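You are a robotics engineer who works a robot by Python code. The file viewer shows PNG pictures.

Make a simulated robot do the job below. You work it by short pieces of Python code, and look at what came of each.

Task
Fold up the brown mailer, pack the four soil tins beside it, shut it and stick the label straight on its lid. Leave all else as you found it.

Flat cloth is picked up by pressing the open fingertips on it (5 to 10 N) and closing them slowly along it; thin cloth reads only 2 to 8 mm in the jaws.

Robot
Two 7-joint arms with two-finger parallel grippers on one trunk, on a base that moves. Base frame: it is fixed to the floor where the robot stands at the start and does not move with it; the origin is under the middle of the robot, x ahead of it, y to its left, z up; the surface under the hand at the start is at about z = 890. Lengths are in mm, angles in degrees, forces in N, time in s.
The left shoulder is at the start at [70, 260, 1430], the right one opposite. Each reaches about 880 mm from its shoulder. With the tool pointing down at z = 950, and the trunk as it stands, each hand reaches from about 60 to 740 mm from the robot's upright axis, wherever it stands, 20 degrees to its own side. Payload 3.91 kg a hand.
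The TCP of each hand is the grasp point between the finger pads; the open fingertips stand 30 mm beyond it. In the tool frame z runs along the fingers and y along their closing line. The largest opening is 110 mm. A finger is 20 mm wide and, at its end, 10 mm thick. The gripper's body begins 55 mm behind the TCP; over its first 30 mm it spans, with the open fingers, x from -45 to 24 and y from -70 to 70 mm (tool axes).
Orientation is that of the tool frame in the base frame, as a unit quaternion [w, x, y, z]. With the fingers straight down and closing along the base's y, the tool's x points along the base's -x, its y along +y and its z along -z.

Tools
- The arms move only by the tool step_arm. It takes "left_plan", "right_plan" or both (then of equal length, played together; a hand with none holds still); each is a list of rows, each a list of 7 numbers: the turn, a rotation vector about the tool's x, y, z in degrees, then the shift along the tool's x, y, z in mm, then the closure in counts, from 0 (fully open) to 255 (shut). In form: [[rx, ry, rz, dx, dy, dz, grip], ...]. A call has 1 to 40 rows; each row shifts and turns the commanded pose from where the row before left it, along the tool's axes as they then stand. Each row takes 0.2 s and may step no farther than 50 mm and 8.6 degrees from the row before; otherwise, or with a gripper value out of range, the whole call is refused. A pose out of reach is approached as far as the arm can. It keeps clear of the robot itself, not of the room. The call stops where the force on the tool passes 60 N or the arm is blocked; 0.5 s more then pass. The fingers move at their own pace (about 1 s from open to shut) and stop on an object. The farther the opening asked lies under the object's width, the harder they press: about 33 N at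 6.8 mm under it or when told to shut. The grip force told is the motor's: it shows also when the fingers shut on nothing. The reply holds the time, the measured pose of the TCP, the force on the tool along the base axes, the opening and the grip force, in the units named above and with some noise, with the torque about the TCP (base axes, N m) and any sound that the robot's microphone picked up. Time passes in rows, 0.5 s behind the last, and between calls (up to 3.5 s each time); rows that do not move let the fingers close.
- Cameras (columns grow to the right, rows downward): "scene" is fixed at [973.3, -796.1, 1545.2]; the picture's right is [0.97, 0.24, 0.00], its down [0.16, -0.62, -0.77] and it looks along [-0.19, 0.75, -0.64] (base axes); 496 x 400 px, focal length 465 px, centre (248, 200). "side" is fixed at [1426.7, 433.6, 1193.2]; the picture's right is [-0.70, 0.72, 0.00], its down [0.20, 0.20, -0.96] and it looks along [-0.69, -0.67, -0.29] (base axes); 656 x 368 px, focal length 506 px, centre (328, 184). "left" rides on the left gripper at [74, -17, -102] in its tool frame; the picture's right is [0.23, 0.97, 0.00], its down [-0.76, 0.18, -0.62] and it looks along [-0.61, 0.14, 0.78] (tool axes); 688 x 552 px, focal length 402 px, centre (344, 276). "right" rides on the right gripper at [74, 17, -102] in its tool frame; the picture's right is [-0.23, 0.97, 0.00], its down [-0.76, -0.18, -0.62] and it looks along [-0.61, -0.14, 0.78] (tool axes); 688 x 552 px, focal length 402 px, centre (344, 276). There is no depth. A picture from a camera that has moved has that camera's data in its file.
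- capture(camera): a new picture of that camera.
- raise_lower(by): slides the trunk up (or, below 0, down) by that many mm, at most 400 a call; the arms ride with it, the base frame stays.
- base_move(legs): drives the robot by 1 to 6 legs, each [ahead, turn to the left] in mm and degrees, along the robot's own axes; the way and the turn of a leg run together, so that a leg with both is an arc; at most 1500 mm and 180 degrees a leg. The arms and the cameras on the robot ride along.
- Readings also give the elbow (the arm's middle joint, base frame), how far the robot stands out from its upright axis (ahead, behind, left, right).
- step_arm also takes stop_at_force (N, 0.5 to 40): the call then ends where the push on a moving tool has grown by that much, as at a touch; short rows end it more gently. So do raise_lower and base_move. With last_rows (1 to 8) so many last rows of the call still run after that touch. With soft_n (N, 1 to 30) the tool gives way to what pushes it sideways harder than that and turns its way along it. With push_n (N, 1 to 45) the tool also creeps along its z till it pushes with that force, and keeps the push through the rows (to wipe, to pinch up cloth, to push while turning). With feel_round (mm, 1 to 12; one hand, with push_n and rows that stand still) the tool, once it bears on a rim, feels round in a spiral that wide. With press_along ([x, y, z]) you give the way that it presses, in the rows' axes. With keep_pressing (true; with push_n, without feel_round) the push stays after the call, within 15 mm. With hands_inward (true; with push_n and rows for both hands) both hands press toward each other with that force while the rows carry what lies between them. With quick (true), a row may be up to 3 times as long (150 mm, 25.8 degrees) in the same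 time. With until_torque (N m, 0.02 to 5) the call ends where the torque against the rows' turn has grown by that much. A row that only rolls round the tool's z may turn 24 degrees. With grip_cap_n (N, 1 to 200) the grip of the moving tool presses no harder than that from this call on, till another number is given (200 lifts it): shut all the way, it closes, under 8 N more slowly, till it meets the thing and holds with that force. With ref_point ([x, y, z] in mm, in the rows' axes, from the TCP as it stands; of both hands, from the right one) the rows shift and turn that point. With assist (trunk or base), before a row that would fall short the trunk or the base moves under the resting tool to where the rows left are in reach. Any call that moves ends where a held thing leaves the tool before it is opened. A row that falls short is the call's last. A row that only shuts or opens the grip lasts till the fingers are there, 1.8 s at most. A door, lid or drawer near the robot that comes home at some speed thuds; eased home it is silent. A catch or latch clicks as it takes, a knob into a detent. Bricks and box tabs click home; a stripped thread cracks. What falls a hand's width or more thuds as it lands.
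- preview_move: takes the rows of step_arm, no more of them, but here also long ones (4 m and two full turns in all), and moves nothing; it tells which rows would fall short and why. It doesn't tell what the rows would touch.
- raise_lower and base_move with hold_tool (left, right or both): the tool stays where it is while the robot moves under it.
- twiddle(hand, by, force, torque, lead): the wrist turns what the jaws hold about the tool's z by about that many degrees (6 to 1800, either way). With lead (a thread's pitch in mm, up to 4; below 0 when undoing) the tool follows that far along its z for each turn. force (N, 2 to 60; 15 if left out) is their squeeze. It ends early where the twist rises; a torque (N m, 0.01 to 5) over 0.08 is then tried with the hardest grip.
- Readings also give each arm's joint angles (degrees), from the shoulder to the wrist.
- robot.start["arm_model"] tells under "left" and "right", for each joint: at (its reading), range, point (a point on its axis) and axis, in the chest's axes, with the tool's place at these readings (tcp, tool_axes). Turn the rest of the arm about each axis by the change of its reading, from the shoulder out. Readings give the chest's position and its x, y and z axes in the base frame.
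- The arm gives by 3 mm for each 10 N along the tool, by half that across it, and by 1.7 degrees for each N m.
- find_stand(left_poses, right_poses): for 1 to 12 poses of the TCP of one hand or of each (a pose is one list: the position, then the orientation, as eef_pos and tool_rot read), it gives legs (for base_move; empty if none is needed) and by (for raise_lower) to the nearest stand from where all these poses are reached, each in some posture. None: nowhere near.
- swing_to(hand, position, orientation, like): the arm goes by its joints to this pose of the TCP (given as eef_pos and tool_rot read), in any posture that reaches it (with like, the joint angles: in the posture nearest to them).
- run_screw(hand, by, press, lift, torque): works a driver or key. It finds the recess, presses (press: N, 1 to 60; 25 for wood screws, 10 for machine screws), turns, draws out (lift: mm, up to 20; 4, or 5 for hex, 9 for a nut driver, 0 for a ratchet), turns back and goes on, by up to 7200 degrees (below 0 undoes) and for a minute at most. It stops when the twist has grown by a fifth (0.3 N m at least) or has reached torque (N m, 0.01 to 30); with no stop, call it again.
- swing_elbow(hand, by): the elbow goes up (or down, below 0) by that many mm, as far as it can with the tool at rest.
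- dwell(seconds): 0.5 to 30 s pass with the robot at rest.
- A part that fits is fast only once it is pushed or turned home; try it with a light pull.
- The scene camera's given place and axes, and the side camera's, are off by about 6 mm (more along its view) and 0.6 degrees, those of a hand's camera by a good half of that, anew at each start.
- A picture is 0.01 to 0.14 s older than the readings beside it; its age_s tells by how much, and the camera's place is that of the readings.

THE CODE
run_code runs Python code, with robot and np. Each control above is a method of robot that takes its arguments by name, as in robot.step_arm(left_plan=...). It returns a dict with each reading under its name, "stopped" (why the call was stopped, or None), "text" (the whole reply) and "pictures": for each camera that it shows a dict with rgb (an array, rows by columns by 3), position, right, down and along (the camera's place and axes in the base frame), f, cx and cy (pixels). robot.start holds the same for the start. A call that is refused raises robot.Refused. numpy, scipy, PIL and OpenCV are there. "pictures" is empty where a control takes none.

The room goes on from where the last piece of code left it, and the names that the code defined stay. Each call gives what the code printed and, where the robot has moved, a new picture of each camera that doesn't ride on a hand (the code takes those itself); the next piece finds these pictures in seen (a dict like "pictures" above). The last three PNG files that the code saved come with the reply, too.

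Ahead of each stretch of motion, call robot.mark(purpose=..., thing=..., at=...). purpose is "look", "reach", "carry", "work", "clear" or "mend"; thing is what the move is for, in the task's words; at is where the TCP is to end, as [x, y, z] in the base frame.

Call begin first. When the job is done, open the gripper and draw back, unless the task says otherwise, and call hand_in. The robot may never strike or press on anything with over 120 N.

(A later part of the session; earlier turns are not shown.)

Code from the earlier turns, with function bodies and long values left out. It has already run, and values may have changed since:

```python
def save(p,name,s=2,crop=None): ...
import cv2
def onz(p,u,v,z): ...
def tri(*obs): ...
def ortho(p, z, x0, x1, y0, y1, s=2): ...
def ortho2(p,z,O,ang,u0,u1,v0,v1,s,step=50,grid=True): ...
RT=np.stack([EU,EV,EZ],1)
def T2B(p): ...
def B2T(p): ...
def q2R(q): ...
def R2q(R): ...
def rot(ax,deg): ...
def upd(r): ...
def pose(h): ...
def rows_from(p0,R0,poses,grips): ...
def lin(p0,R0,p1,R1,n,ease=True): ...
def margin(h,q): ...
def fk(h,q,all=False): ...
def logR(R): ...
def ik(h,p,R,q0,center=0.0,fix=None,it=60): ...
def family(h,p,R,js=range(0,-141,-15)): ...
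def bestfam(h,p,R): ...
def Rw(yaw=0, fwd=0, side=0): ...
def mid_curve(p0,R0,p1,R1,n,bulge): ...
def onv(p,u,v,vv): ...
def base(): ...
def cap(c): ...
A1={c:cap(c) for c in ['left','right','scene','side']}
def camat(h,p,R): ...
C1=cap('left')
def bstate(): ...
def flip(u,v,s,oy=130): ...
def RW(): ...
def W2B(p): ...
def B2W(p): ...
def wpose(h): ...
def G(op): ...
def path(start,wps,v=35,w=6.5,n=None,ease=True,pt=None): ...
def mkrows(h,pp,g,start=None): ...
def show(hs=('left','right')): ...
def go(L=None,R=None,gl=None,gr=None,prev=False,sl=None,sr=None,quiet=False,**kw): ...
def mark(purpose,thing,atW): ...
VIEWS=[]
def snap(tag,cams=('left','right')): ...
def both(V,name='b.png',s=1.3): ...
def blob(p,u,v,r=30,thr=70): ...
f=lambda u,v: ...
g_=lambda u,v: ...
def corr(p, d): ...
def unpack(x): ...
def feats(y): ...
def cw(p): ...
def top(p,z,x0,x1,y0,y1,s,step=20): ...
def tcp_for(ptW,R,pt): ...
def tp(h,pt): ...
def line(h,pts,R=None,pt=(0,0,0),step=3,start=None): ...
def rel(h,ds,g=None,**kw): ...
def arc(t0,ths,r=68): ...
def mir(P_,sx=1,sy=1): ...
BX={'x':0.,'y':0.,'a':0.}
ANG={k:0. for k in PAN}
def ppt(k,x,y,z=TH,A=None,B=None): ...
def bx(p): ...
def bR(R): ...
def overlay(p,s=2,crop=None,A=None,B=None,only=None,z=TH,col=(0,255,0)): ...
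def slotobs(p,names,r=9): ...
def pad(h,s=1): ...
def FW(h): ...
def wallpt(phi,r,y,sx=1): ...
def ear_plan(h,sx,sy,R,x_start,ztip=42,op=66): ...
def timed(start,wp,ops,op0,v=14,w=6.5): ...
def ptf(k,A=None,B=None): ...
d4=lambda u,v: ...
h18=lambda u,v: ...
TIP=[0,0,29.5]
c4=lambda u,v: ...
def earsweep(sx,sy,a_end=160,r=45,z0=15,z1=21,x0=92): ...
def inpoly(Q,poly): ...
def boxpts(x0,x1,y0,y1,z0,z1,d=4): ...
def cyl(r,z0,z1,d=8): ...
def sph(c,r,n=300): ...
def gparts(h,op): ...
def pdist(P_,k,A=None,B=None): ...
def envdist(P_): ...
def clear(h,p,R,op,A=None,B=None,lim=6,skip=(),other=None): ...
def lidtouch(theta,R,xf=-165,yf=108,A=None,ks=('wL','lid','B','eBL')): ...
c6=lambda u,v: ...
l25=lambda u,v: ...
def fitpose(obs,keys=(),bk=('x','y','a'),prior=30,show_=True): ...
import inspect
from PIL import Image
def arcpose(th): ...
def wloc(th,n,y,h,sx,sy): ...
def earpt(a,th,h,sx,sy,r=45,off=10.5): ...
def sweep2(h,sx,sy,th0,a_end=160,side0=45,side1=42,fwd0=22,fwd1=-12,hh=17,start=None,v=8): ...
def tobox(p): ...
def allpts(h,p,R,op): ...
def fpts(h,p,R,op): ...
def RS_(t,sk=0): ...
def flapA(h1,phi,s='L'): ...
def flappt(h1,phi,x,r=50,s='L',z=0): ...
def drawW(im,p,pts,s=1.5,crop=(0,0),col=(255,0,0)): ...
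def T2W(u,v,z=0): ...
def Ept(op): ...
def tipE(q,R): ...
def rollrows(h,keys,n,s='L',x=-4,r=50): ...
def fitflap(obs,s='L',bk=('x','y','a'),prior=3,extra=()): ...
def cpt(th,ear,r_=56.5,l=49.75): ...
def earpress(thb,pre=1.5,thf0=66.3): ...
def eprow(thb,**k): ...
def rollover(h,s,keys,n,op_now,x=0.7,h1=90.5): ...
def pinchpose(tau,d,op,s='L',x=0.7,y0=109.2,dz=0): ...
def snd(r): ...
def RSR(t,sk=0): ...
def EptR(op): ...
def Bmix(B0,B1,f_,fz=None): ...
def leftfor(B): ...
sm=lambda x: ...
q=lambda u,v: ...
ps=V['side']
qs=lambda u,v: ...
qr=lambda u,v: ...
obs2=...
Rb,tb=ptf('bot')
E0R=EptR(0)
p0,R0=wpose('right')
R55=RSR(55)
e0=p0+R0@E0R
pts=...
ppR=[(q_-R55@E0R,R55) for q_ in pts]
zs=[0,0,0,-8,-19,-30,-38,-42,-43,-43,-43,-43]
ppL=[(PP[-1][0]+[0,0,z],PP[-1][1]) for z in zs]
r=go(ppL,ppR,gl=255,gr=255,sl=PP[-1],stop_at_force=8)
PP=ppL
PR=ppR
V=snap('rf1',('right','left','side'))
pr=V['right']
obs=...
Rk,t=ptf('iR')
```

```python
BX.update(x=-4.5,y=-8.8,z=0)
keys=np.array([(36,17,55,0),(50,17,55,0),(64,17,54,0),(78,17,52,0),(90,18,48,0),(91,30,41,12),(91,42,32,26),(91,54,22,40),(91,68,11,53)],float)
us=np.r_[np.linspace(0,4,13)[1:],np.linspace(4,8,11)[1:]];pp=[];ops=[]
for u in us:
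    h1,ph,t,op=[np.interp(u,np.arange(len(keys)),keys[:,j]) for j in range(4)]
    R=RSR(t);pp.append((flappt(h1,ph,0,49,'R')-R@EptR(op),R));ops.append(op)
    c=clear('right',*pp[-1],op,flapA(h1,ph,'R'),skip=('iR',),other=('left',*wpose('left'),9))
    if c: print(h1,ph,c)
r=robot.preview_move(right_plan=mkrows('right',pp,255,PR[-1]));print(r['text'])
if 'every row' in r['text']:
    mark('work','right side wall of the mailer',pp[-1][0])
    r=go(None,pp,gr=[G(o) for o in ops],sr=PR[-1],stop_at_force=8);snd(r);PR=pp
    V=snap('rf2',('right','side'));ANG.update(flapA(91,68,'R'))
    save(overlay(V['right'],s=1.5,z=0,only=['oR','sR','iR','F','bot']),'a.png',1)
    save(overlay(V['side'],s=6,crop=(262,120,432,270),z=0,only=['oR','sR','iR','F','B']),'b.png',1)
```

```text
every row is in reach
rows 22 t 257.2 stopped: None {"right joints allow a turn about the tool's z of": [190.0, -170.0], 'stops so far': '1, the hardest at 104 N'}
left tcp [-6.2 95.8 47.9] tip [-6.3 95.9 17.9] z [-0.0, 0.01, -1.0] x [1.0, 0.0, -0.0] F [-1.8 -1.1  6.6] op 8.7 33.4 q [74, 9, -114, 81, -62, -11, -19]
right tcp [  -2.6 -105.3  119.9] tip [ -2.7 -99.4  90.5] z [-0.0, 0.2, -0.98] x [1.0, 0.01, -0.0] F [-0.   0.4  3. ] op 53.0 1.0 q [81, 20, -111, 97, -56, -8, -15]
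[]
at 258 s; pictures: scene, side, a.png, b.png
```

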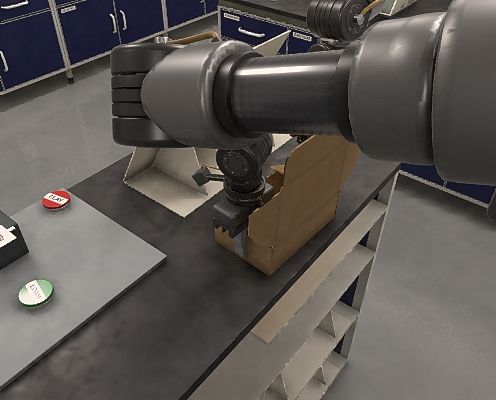

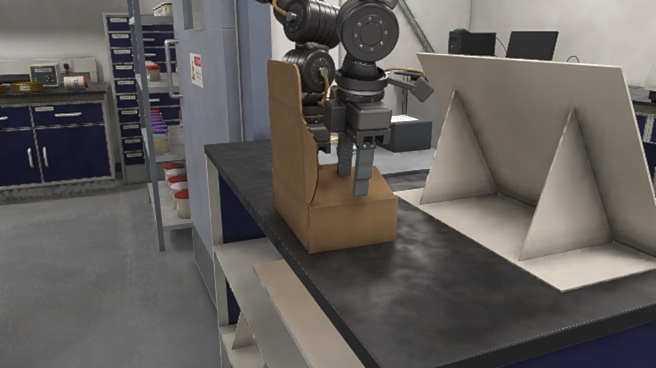

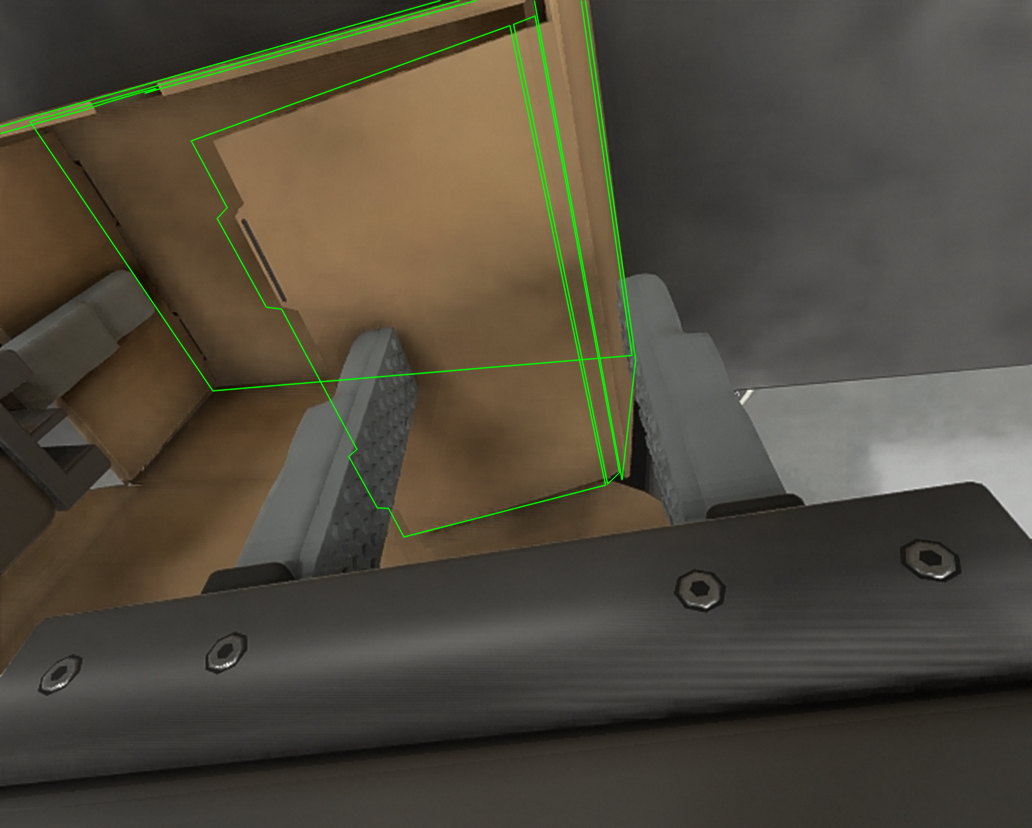

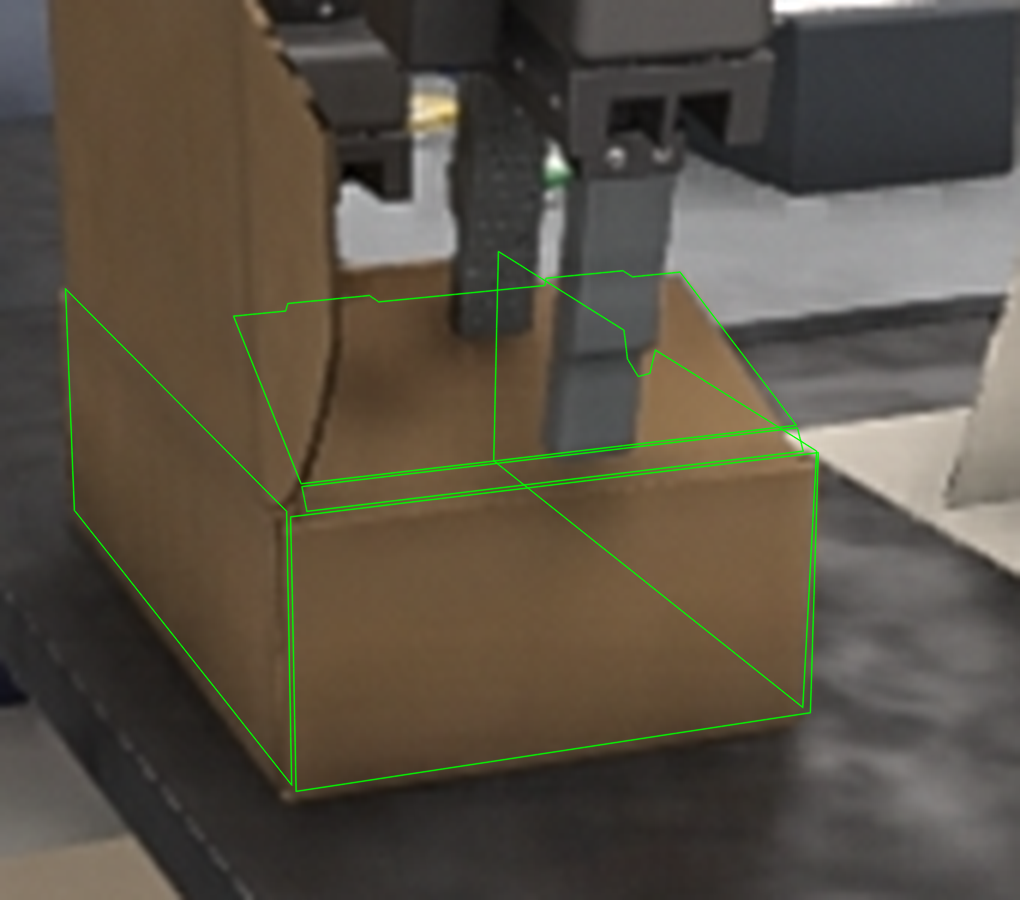

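```python
pr=V['right']
obs=[(pr,'iR',(60.5,-247.5,0),q(215,141)),(pr,'iR',(45.5,-250.5,0),q(237,216)),(pr,'iR',(24,-250.5,0),q(283,308)),(pr,'sR',(63.5,-175.5,0),q(546,21)),(pr,'oR',(-67.5,-175.5,0),q(629,478)),(pr,'iR',(63.5,-181.5,0),q(523,30))]
fitflap(obs,'R',bk=('x','y'),prior=2)
Rk,t=ptf('iR');print('edge',Rk.T@(tp('right',EptR(53))-t),'pad edge',Rk.T@(tp('right',[0,-26.5,29.5])-t))
print('P',tobox(tp('right',[0,-26.5,29.5])),'Q',tobox(tp('right',[0,26.5,29.5])),'f-',tobox(tp('right',[0,-26.5,29.5]))[1]>tobox(tp('right',[0,26.5,29.5]))[1])
save(overlay(pr,s=2.5,crop=(100,0,500,400),z=0,only=['oR','sR','iR']),'a.png',1)
```

```text
{'x': -6.0, 'y': -8.6, 'h1': 88.6, 'phi': 74.1} [0.9 0.4 1.4 0.8 1.4 0.3]
edge [   2.5 -235.5   -7.1] pad edge [   2.5 -226.9   -7.5]
P [  2.5 -64.9  96.2] Q [   2.5 -116.9   85.8] f- True
at 258 s; pictures: a.png
```

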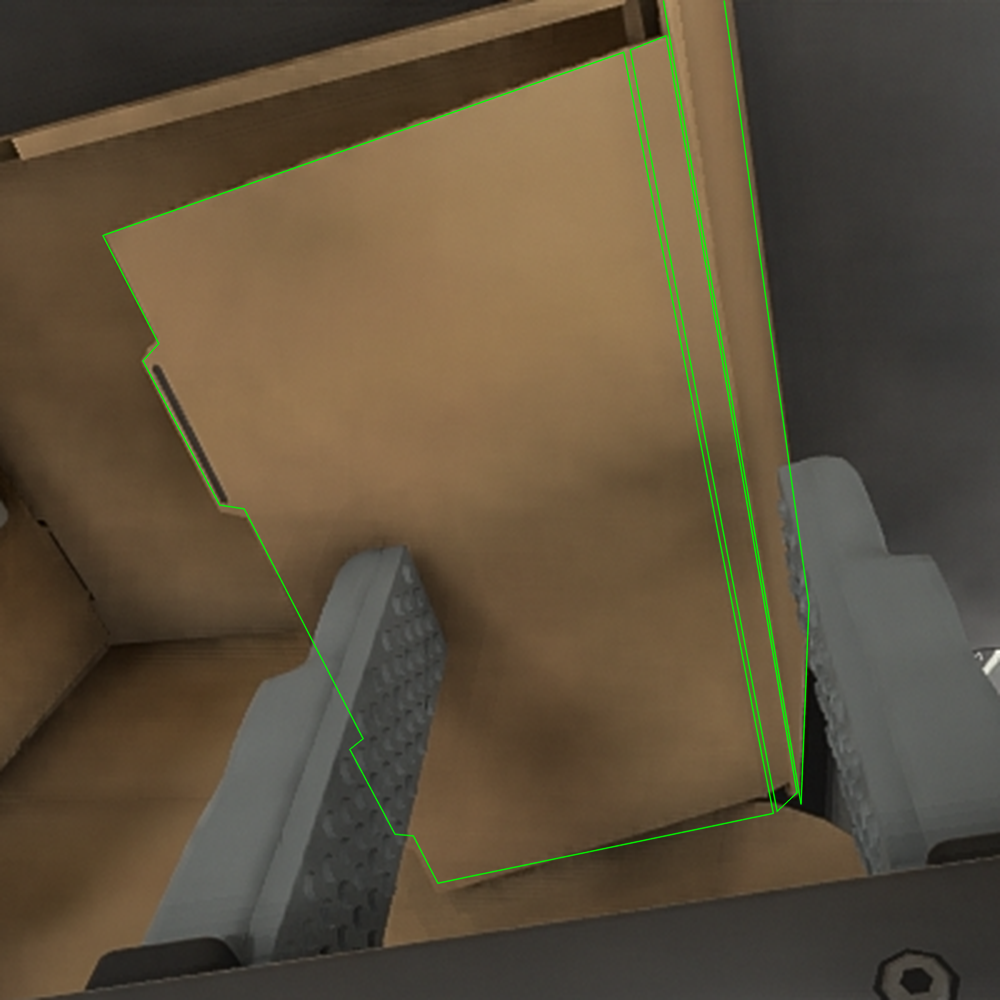

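```python
BX.update(x=-5.0,y=-8.8)
keys=np.array([(67,43,11,118),(80,44,10,118),(95,46,9,116),(110,48,7,112.5),(130,51,3,111),(145,53,-2,111.6),(160,54.5,-6,115.2),(165,55,-8,117)],float)
pp=[];gs=[];opc=53
for i,ph in enumerate(np.linspace(67,165,16)[1:]):
    r_,t,yq=[np.interp(ph,keys[:,0],keys[:,j]) for j in (1,2,3)]
    P_=flappt(90,ph,1.5,r_,'R');op=(yq+tobox(P_)[1])/np.cos(np.radians(t))
    if i==0: opc=59.5
    elif opc-op>=3.1: opc=op
    R=RSR(t);pt=np.array([0,-opc/2,29.3]);pp.append((P_-R@pt,R));gs.append(G(opc))
    print(round(ph),tobox(P_).round(1),round(opc,1),tobox(pp[-1][0]+R@(pt*[1,-1,1])).round(1),clear('right',*pp[-1],opc,flapA(90,ph,'R'),skip=('iR','oR','sR','eFR','eBR'),other=('left',*wpose('left'),9)))
seq=[(8,52,27.5,26.5,-1.5),(8,52,24,22.5,-1.5),(8,52,20.5,18.5,-1.5),(8,52,17.5,15,-1.5),(8,52,16,11.5,-1.5),(8,52,16,11.5,-1.5),(8,52,16,11.5,-1.5)]
pp+=[pinchpose(a,d,op,'R',x=1.5,dz=dz) for a,d,op,c,dz in seq];gs+=[G(s_[3]) for s_ in seq]
print([tobox(p+R@TIP).round(1) for p,R in pp[13:18]])
mark('work','right inner wall of the mailer',pp[-1][0])
r=go(None,pp,gr=gs,sr=PR[-1],stop_at_force=14);snd(r);PR=pp
V=snap('rf3',('right','side'));ANG.update(flapA(90,180,'R'))
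save(overlay(V['right'],s=1.5,z=0,only=['oR','sR','iR','F','bot']),'a.png',1)
```

```text
74 [  1.5 -62.6  87.8] 59.5 [   1.5 -121.1   76.9] []
80 [  1.5 -60.5  82.9] 59.5 [   1.5 -119.1   72.5] []
87 [  1.5 -58.7  77.7] 59.5 [   1.5 -117.3   67.8] []
93 [  1.5 -57.4  72.3] 59.5 [   1.5 -116.1   62.9] []
100 [  1.5 -56.7  66.7] 59.5 [   1.5 -115.6   58.1] []
106 [  1.5 -56.7  61. ] 59.5 [   1.5 -115.7   53.2] []
113 [  1.5 -57.3  55.2] 55.3 [   1.5 -112.3   49. ] []
119 [  1.5 -58.6  49.4] 55.3 [   1.5 -113.7   44.5] []
126 [  1.5 -60.5  43.7] 50.9 [   1.5 -111.3   40.3] []
132 [  1.5 -63.2  38.2] 50.9 [   1.5 -114.    36.2] []
139 [  1.5 -66.5  33. ] 44.8 [   1.5 -111.4   33. ] []
145 [  1.5 -70.5  28.2] 41.2 [   1.5 -111.7   29.8] []
152 [  1.5 -75.2  24.1] 41.2 [   1.5 -116.3   26.8] []
158 [  1.5 -80.4  20.4] 34.6 [   1.5 -114.8   23.8] []
165 [  1.5 -86.   17.4] 31.3 [   1.5 -117.    21.7] []
[array([  1.5, -97.6,  21.9]), array([   1.5, -101.5,   19.3]), array([   1.5, -102.8,   14.4]), array([   1.5, -104.6,   14.7]), array([   1.5, -106.3,   14.9])]
rows 22 t 261.6 stopped: stopped in row 17 (right hand): the force on the tool changed by as much as was asked; the commanded pose now lies on the row's line, as far along as the tool got {"right joints allow a turn about the tool's z of": [190.0, -170.0], 'stops so far': '1, the hardest at 104 N', 'stopped in row 17 (right hand)': "the force on the tool changed by as much as was asked; the commanded pose now lies on the row's line, as far along as the tool got"}
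left tcp [-6.2 96.1 47.9] tip [-6.2 96.4 17.9] z [-0.0, 0.01, -1.0] x [1.0, 0.01, -0.0] F [0.4 1.1 1.1] op 8.7 32.8 q [74, 9, -114, 81, -62, -11, -19]
right tcp [  -2.1 -106.8   54.5] tip [  -2.1 -109.8   24.6] z [0.0, -0.1, -1.0] x [1.0, 0.0, 0.0] F [-0.4 -5.   4.5] op 25.0 15.4 q [78, 6, -119, 81, -64, -9, -12]
[]
at 262 s; pictures: scene, side, a.png
```

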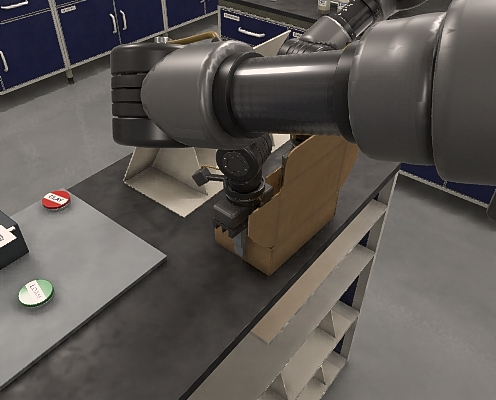

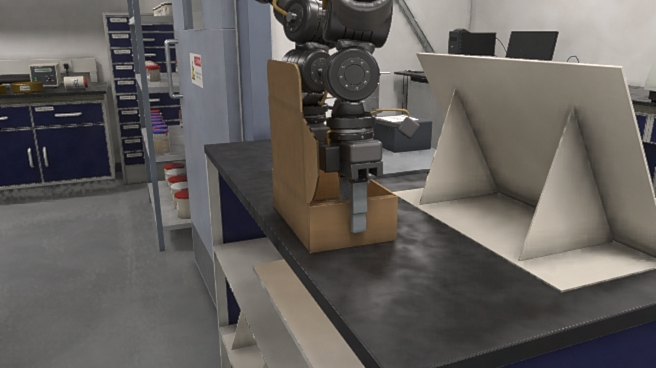

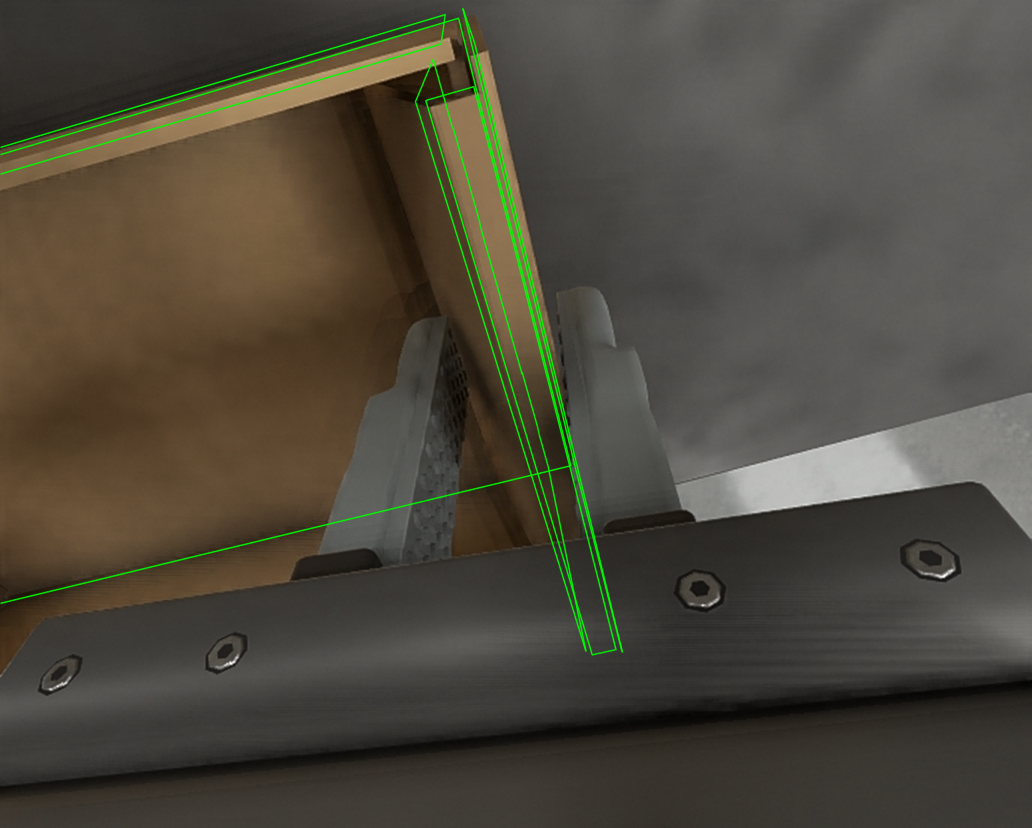

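```python
print('outer pad at top edge height',tobox(tp('right',[0,12.5,-15])))
seq=[(6.5,45.5,29,29,0),(7.5,49,32.5,32.5,0),(8,52,32.5,32.5,0),(8,52,32.5,32.5,0),(8,52,28.5,28,0),(8,52,24.5,23.5,0),(8,52,20.5,19,0),(8,52,17.5,15,0),(8,52,16,11.5,0),(8,52,16,11.5,0),(8,52,16,11.5,0)]
pp=[pinchpose(a,d,op,'R',x=2.2,dz=dz,y0=110.0) for a,d,op,c,dz in seq]
r=go(None,pp,gr=[G(s_[3]) for s_ in seq],stop_at_force=18);snd(r);PR=pp
V=snap('rf4',('right',))
save(V['right'],'a.png',3,crop=(170,0,470,380))
```

```text
outer pad at top edge height [   2.  -109.    70.7]
rows 11 t 264.2 stopped: None {'left_mean force': [-2.13, -3.14, -0.09], 'right_mean force': [2.51, 3.39, 9.09], "right joints allow a turn about the tool's z of": [190.0, -170.0], 'stops so far': '1, the hardest at 104 N'}
left tcp [-6.8 96.2 47.8] tip [-6.8 96.5 17.8] z [-0.0, 0.01, -1.0] x [1.0, 0.0, -0.0] F [-0.   4.7  1. ] op 8.7 33.1 q [74, 9, -114, 81, -63, -11, -19]
right tcp [  -0.4 -112.3   50.8] tip [  -0.4 -116.7   21.1] z [0.0, -0.15, -0.99] x [1.0, 0.01, 0.0] F [ 0.  -3.8  8.9] op 15.0 15.8 q [77, 4, -120, 79, -66, -9, -12]
[]
at 264 s; pictures: scene, side, a.png
```

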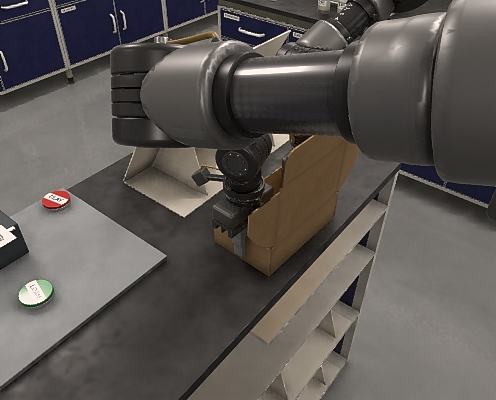

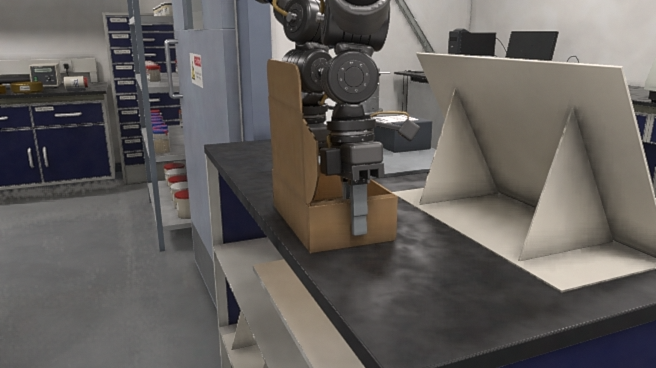

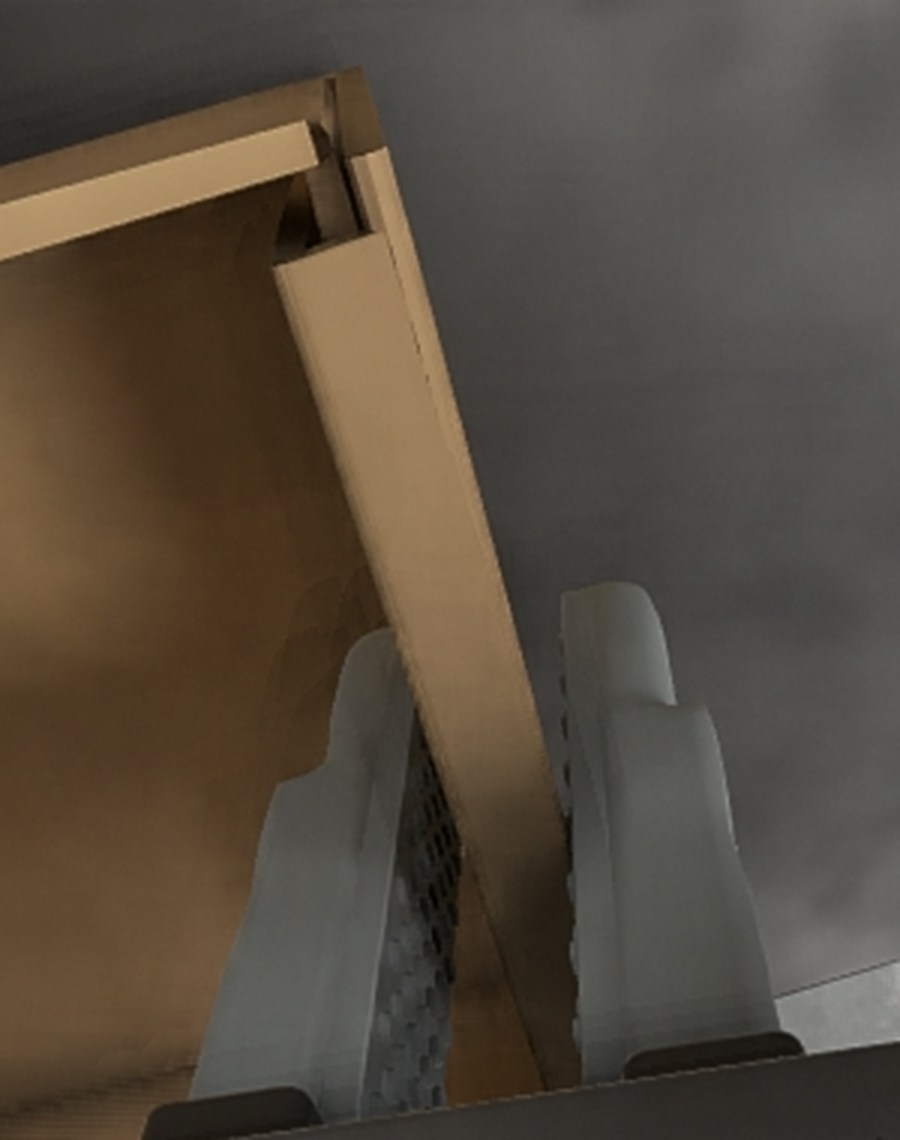

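```python
seq=[(5.8,52,13.8,11.5,0),(3,52,11.3,6.4,0),(0.5,52,9.3,6.4,-1),(0,52,9,6.4,-3),(0,52,9,6.4,-5),(0,52,9,6.4,-7),(0,52,9,6.4,-9),(0,52,9,6.4,-11),(0,52,9,6.4,-13),(0,52,9,6.4,-13)]
pp=[pinchpose(a,d,op,'R',x=3.0,dz=dz,y0=109.2) for a,d,op,c,dz in seq]
mark('work','right inner wall of the mailer',pp[4][0])
r=go(None,pp,gr=[G(s_[3]) for s_ in seq],sr=PR[-1],stop_at_force=24);snd(r);PR=pp
V=snap('rf5',('right',))
save(V['right'],'a.png',3,crop=(170,0,470,380))
```

```text
rows 10 t 266.8 stopped: stopped in row 10 (right hand): the force on the tool changed by as much as was asked; the commanded pose now lies on the row's line, as far along as the tool got {"right joints allow a turn about the tool's z of": [200.0, -170.0], 'heard': 'click, click', 'stops so far': '1, the hardest at 104 N', 'stopped in row 10 (right hand)': "the force on the tool changed by as much as was asked; the commanded pose now lies on the row's line, as far along as the tool got"}
left tcp [-4.6 95.9 47.8] tip [-4.7 96.2 17.8] z [-0.0, 0.01, -1.0] x [1.0, 0.0, -0.0] F [-0.5  1.   0.4] op 8.7 32.2 q [74, 9, -114, 80, -63, -11, -19]
right tcp [   1.7 -112.5   42.9] tip [   1.7 -113.    12.9] z [0.0, -0.02, -1.0] x [1.0, 0.01, 0.0] F [ 0.8 -1.3 -0.3] op 9.4 12.7 q [76, 10, -118, 82, -59, -10, -16]
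['heard: click, click']
at 267 s; pictures: scene, side, a.png
```

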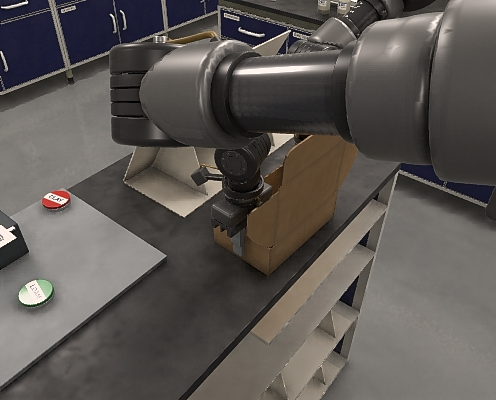

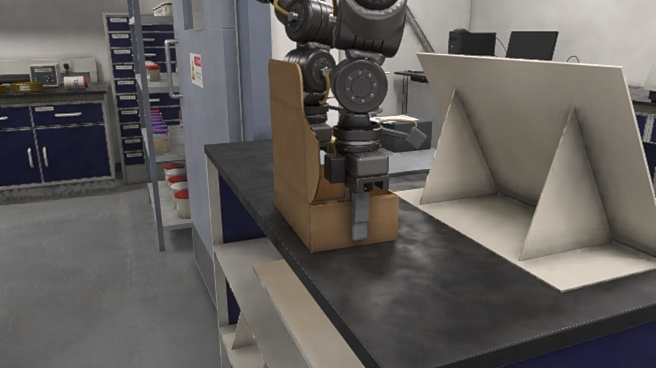

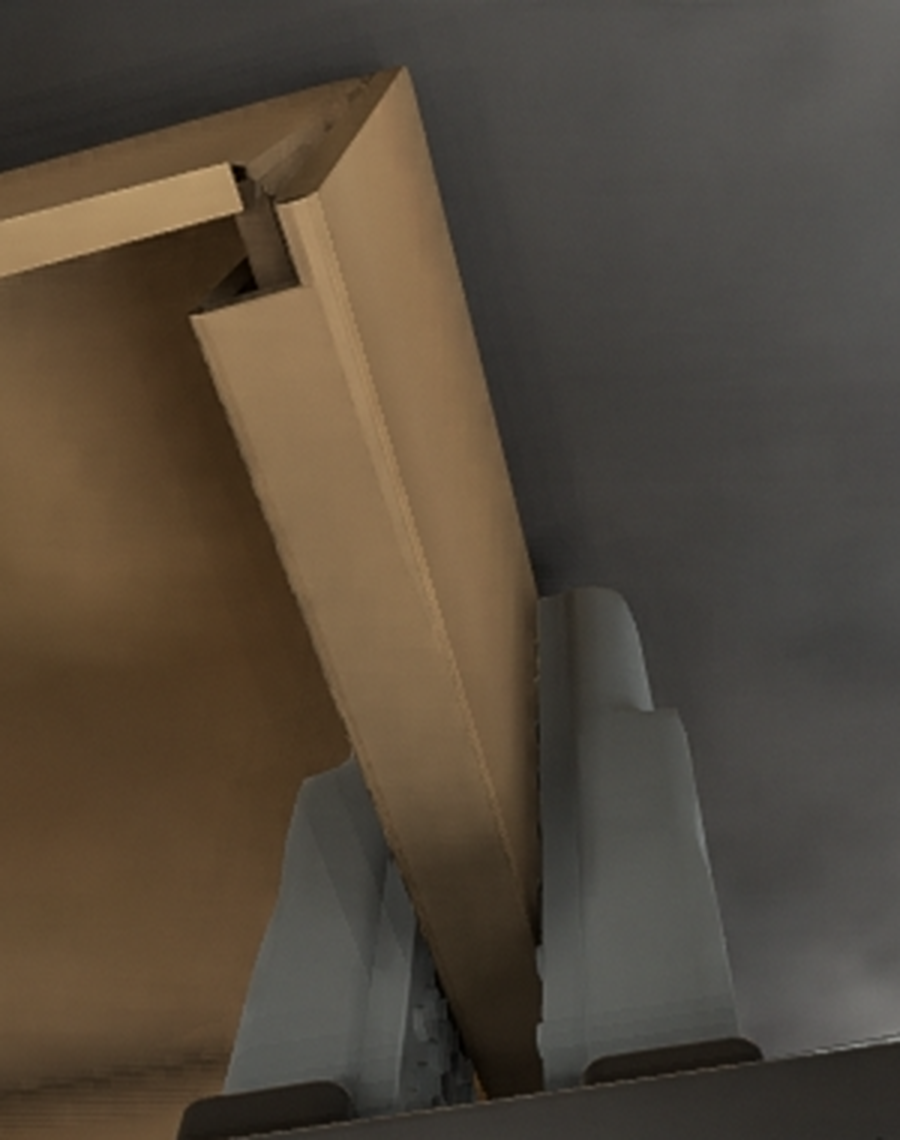

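```python
BX.update(x=-4.2,y=-8.5,a=0.3,z=0);ANG.update(oR=90,sR=90,iR=90,eFR=90,eBR=90,B=89.7,F=89.5,lid=-1.5,wR=0)
print([(i,v.get('tag'),v['cam']) for i,v in enumerate(VIEWS)][:40])
save(A1['right'],'a.png',1.6)
if 'left' in A1: save(A1['left'],'b.png',1.6)
sd=[v for v in VIEWS if v.get('tag')=='bl0' and v['cam']=='side'][0];save(sd,'c.png',8,crop=(300,95,420,170))
```

```text
[(0, 'in1', 'left'), (1, 'in1', 'right'), (2, 'hover', 'left'), (3, 'hover', 'right'), (4, 'hold', 'left'), (5, 'hold', 'right'), (6, 'touch', 'left'), (7, 'lift40', 'left'), (8, 'lift40', 'right'), (9, 'push12', 'left'), (10, 'push12', 'right'), (11, 'push12', 'left'), (12, 'push12', 'right'), (13, 'lift', 'left'), (14, 'lift', 'right'), (15, 's', 'scene'), (16, 's', 'side'), (17, 'push', 'left'), (18, 'push', 'right'), (19, 'push', 'left'), (20, 'push', 'right'), (21, 'lift', 'left'), (22, 'lift', 'right'), (23, 'push', 'left'), (24, 'push', 'right'), (25, 'lift', 'left'), (26, 'lift', 'right'), (27, 'lift', 'left'), (28, 'lift', 'right'), (29, 'lift', 'left'), (30, 'lift', 'right'), (31, 's', 'scene'), (32, 's', 'side'), (33, 'push', 'left'), (34, 'push', 'right'), (35, 'lift', 'left'), (36, 'lift', 'right'), (37, 'lift', 'left'), (38, 'lift', 'right'), (39, 'over', 'left')]
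at 267 s; pictures: a.png, b.png, c.png
```

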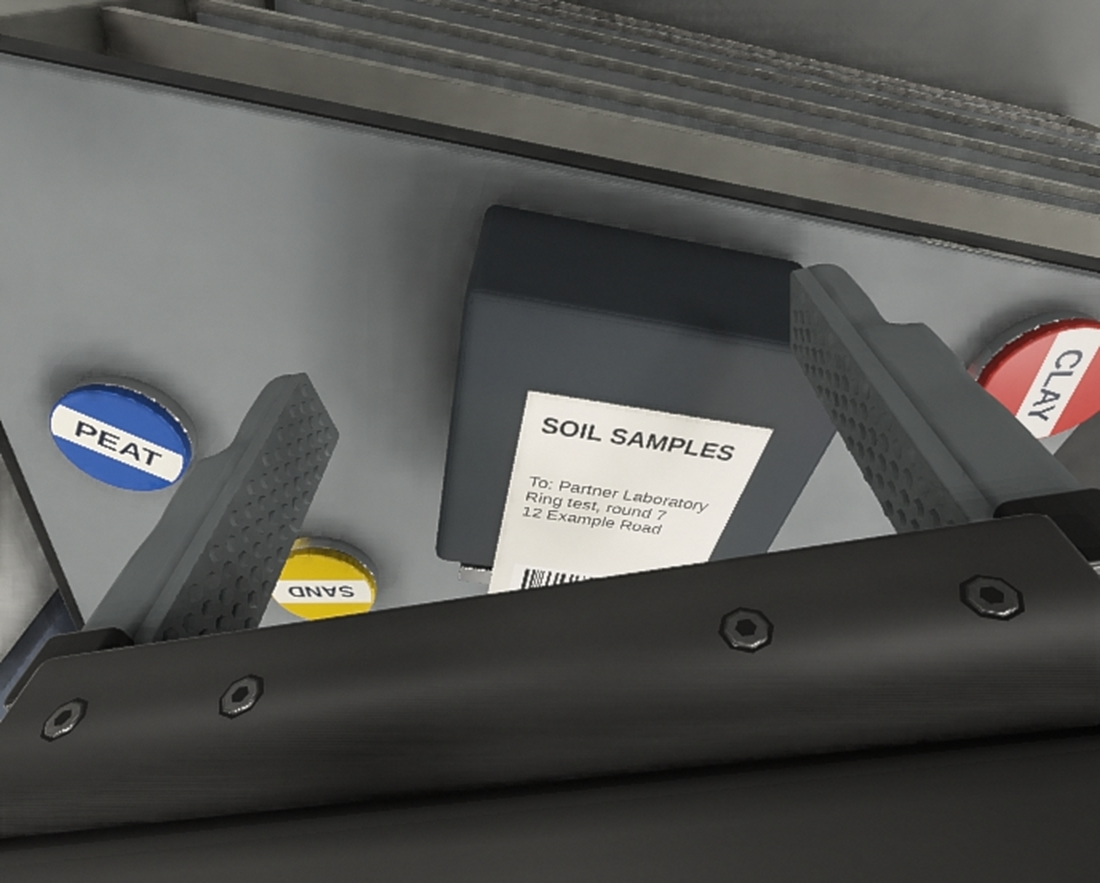

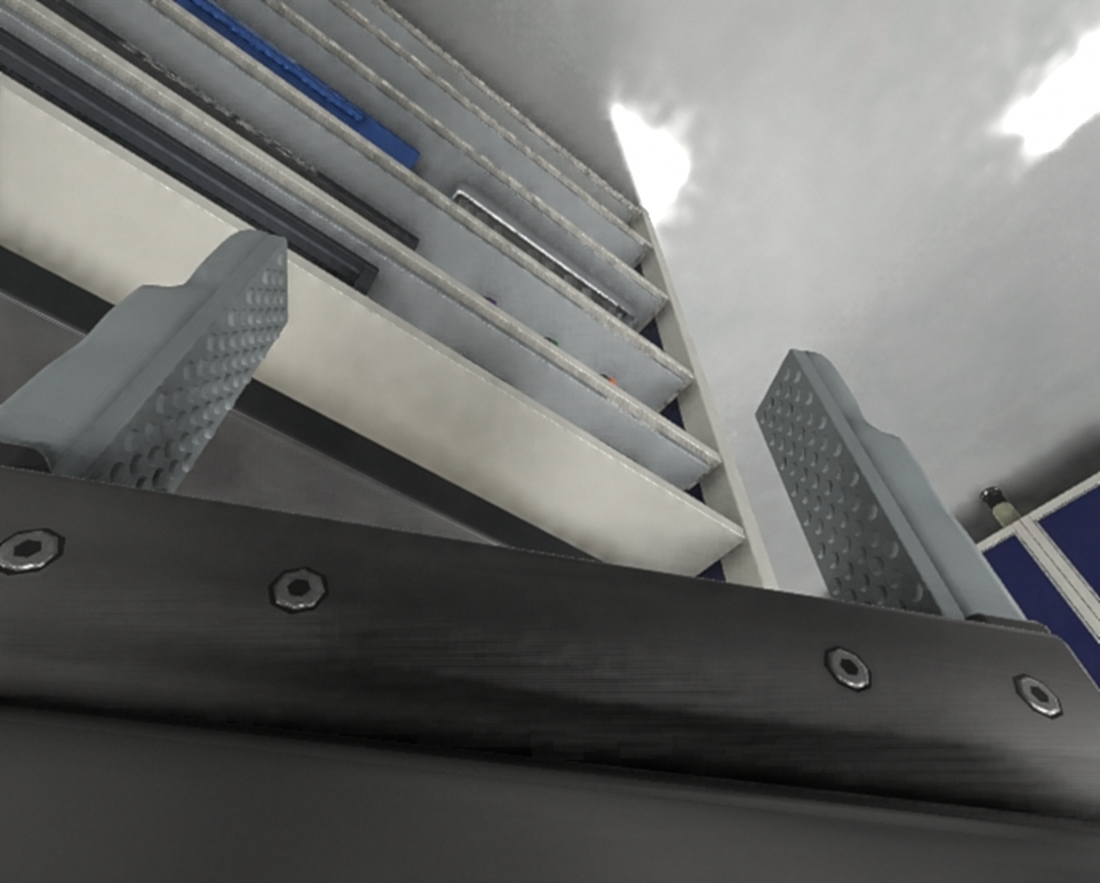

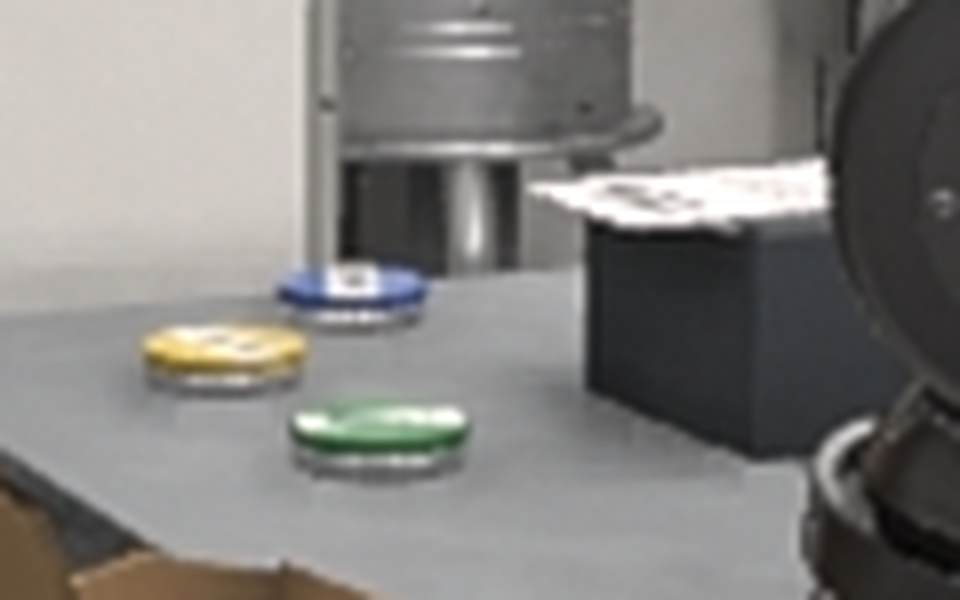

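```python
def isp(v): return isinstance(v,dict) and 'rgb' in v
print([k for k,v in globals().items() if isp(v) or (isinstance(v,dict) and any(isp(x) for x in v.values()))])
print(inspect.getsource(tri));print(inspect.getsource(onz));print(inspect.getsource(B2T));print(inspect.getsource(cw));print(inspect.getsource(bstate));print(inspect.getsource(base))
a1=dict(A1['right']);a1['cam']='right';ca=cw(a1);cs=cw(sd)
sc=[v for v in VIEWS if v.get('tag')=='rf5' or v['cam']=='scene'];sc=[v for v in VIEWS if v['cam']=='scene'][-1];cc=cw(sc)
def W2T(p): b=W2B(p);t=b@RT;return np.array([t[0],t[1],b[2]-891.3])
f8=lambda u,v:np.array([u/8+300,v/8+95])
for nm,ob in {'blue':[(ca,np.array([121,437])/1.6),(cs,f8(353,279))],'yellow':[(ca,np.array([322,588])/1.6),(cs,f8(225,341))],'green':[(cc,np.array([36,292.5])),(cs,f8(380,417))],'red':[(cc,np.array([56.5,198.5])),(ca,np.array([1055,385])/1.6)]}.items():
    print(nm,[W2T(onz(c,uv,24)).round(0) for c,uv in ob])
```

```text
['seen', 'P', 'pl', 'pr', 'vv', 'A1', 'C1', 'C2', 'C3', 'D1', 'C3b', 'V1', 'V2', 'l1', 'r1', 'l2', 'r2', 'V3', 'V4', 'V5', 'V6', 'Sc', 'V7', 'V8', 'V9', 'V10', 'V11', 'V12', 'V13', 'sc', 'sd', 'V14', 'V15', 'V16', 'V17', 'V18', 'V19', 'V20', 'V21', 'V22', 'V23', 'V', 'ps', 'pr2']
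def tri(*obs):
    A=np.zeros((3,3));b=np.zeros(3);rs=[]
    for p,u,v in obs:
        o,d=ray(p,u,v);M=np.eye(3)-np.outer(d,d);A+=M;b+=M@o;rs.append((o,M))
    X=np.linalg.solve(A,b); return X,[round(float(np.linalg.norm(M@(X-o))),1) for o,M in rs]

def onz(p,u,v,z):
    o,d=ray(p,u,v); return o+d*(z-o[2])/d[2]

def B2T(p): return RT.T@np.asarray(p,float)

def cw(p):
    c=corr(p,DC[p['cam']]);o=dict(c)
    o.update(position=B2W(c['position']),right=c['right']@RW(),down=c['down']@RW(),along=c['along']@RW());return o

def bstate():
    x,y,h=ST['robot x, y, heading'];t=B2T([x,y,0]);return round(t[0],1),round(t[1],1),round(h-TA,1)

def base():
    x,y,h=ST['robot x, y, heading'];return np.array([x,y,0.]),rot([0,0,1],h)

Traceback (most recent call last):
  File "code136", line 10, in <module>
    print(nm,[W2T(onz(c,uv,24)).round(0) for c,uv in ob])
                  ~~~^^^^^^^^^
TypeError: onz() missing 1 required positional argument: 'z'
at 267 s; pictures: none, as the robot has not moved
```

```python
TINOBS={'blue':[(ca,np.array([121,437])/1.6),(cs,f8(353,279))],'yellow':[(ca,np.array([322,588])/1.6),(cs,f8(225,341))],'green':[(cc,np.array([36,292.5])),(cs,f8(380,417))],'red':[(cc,np.array([56.5,198.5])),(ca,np.array([1055,385])/1.6)]}
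for nm,ob in TINOBS.items():
    X,res=tri(*[(c,*uv) for c,uv in ob]);print(nm,[W2T(onz(c,*uv,24)).round(0) for c,uv in ob],W2T(X).round(1),res,X.round(0))
def sheet(names):
    ims=[]
    for n_ in names:
        v=globals()[n_]
        for c in ('left','right'):
            if c in v: ims.append(np.array(Image.fromarray(v[c]['rgb']).resize((344,276))))
    while len(ims)%4: ims.append(np.zeros_like(ims[0]))
    return np.vstack([np.hstack(ims[i:i+4]) for i in range(0,len(ims),4)])
print([ (n_,list(globals()[n_].keys())[:4]) for n_ in ('C1','C2','C3','D1','C3b','P','vv')])
save(sheet(['C1','C2','C3','D1','C3b']),'a.png',1)
print([(i,v.get('tag'),v['cam']) for i,v in enumerate(VIEWS)][-3:], [f for f in __import__('os').listdir('.') if f.endswith('png')])
```

```text
blue [array([ 530., -364.,   24.]), array([ 540., -357.,   24.])] [ 534.6 -367.6   20.7] [1.2, 1.2] [265. 621.  21.]
yellow [array([ 616., -283.,   24.]), array([ 625., -272.,   24.])] [ 619.7 -284.4   21. ] [0.2, 0.2] [184. 534.  21.]
green [array([ 623., -154.,   24.]), array([ 624., -145.,   24.])] [ 620.8 -153.4   22. ] [0.0, 0.0] [189. 403.  22.]
red [array([435.,  13.,  24.]), array([434.,   8.,  24.])] [434.6  12.   22.3] [1.6, 1.6] [383. 246.  22.]
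[('C1', ['position', 'right', 'down', 'along']), ('C2', ['position', 'right', 'down', 'along']), ('C3', ['position', 'right', 'down', 'along']), ('D1', ['position', 'right', 'down', 'along']), ('C3b', ['position', 'right', 'down', 'along']), ('P', ['scene', 'side', 'left', 'right']), ('vv', ['left', 'right'])]
Traceback (most recent call last):
  File "code137", line 14, in <module>
    save(sheet(['C1','C2','C3','D1','C3b']),'a.png',1)
         ~~~~~^^^^^^^^^^^^^^^^^^^^^^^^^^^^^
  File "code137", line 10, in sheet
    if c in v: ims.append(np.array(Image.fromarray(v[c]['rgb']).resize((344,276))))
                                                   ~~~~^^^^^^^
IndexError: only integers, slices (`:`), ellipsis (`...`), numpy.newaxis (`None`) and integer or boolean arrays are valid indices
at 267 s; pictures: none, as the robot has not moved
```

```python
ims=[globals()[n_]['rgb'] for n_ in ('C1','C2','C3','D1','C3b')];print([i.shape for i in ims])
ims=[np.array(Image.fromarray(i).resize((516,414))) for i in ims]+[np.zeros((414,516,3),np.uint8)]
save(np.vstack([np.hstack(ims[:3]),np.hstack(ims[3:])]),'a.png',1)
print([f for f in __import__('os').listdir('.') if f.endswith('png')])
```

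```text
[(552, 688, 3), (552, 688, 3), (552, 688, 3), (368, 656, 3), (552, 688, 3)]
['o3.png', 'r.png', 'a.png', 'c.png', 'd3.png', 's.png', 'd2.png', 'o1.png', 'd.png', 'l.png', 'card.png', 'o2.png', 'r2.png', 'b.png']
at 267 s; pictures: a.png
```

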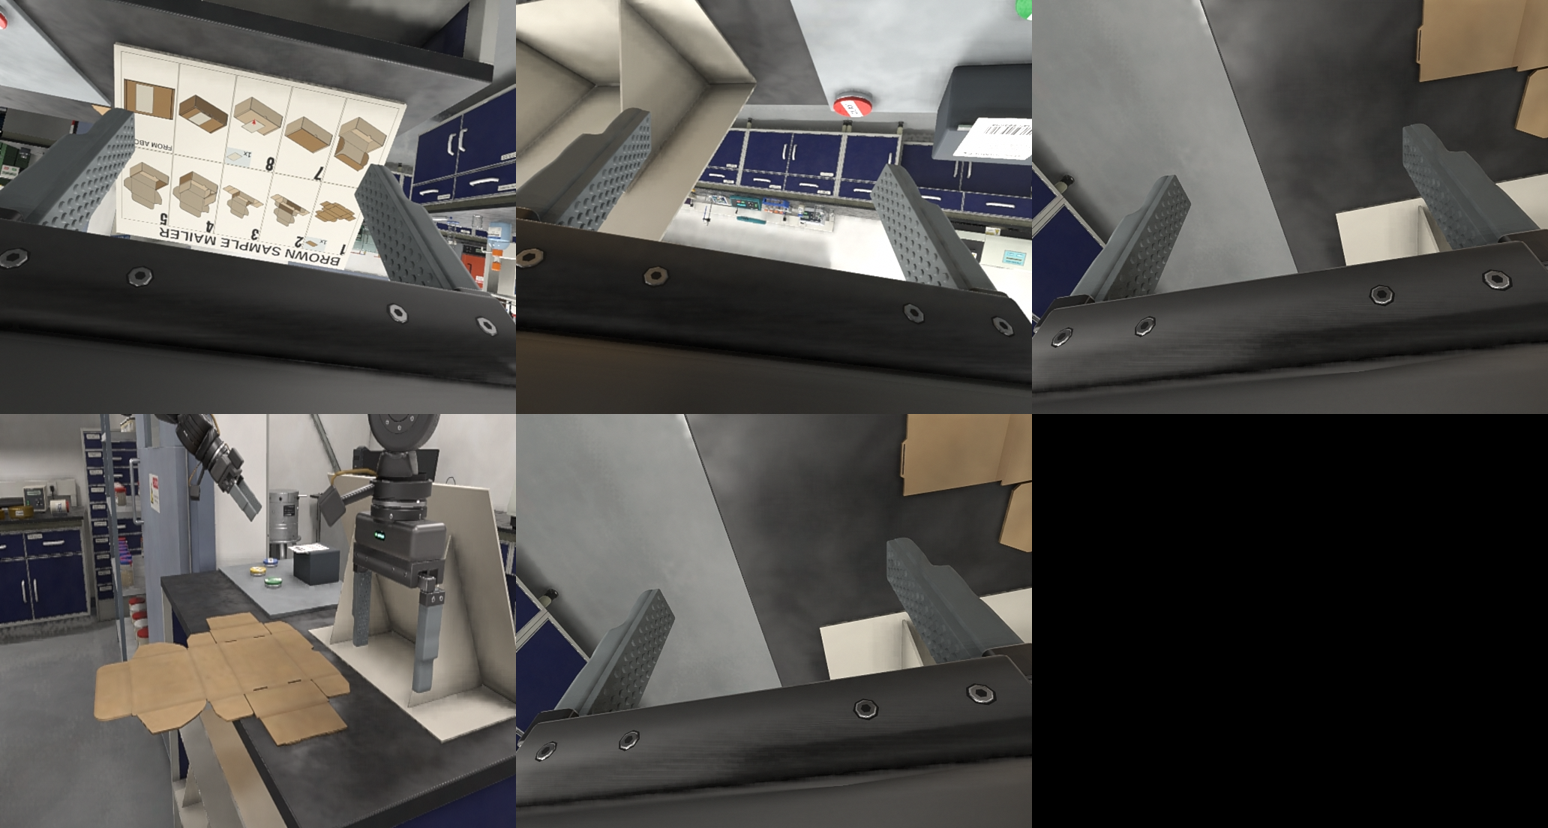

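```python
src=np.float32([[153,59],[540,139],[460,359],[160,313]])
im=C1['rgb'];H=cv2.getPerspectiveTransform(src,np.float32([[1500,950],[0,950],[0,0],[1500,0]]))
o=cv2.warpPerspective(im,H,(1500,950),flags=cv2.INTER_CUBIC);save(o,'a.png',1)
save(np.ascontiguousarray(im[70:210,150:380][::-1,::-1]),'b.png',6)
```

```text
at 267 s; pictures: a.png, b.png
```

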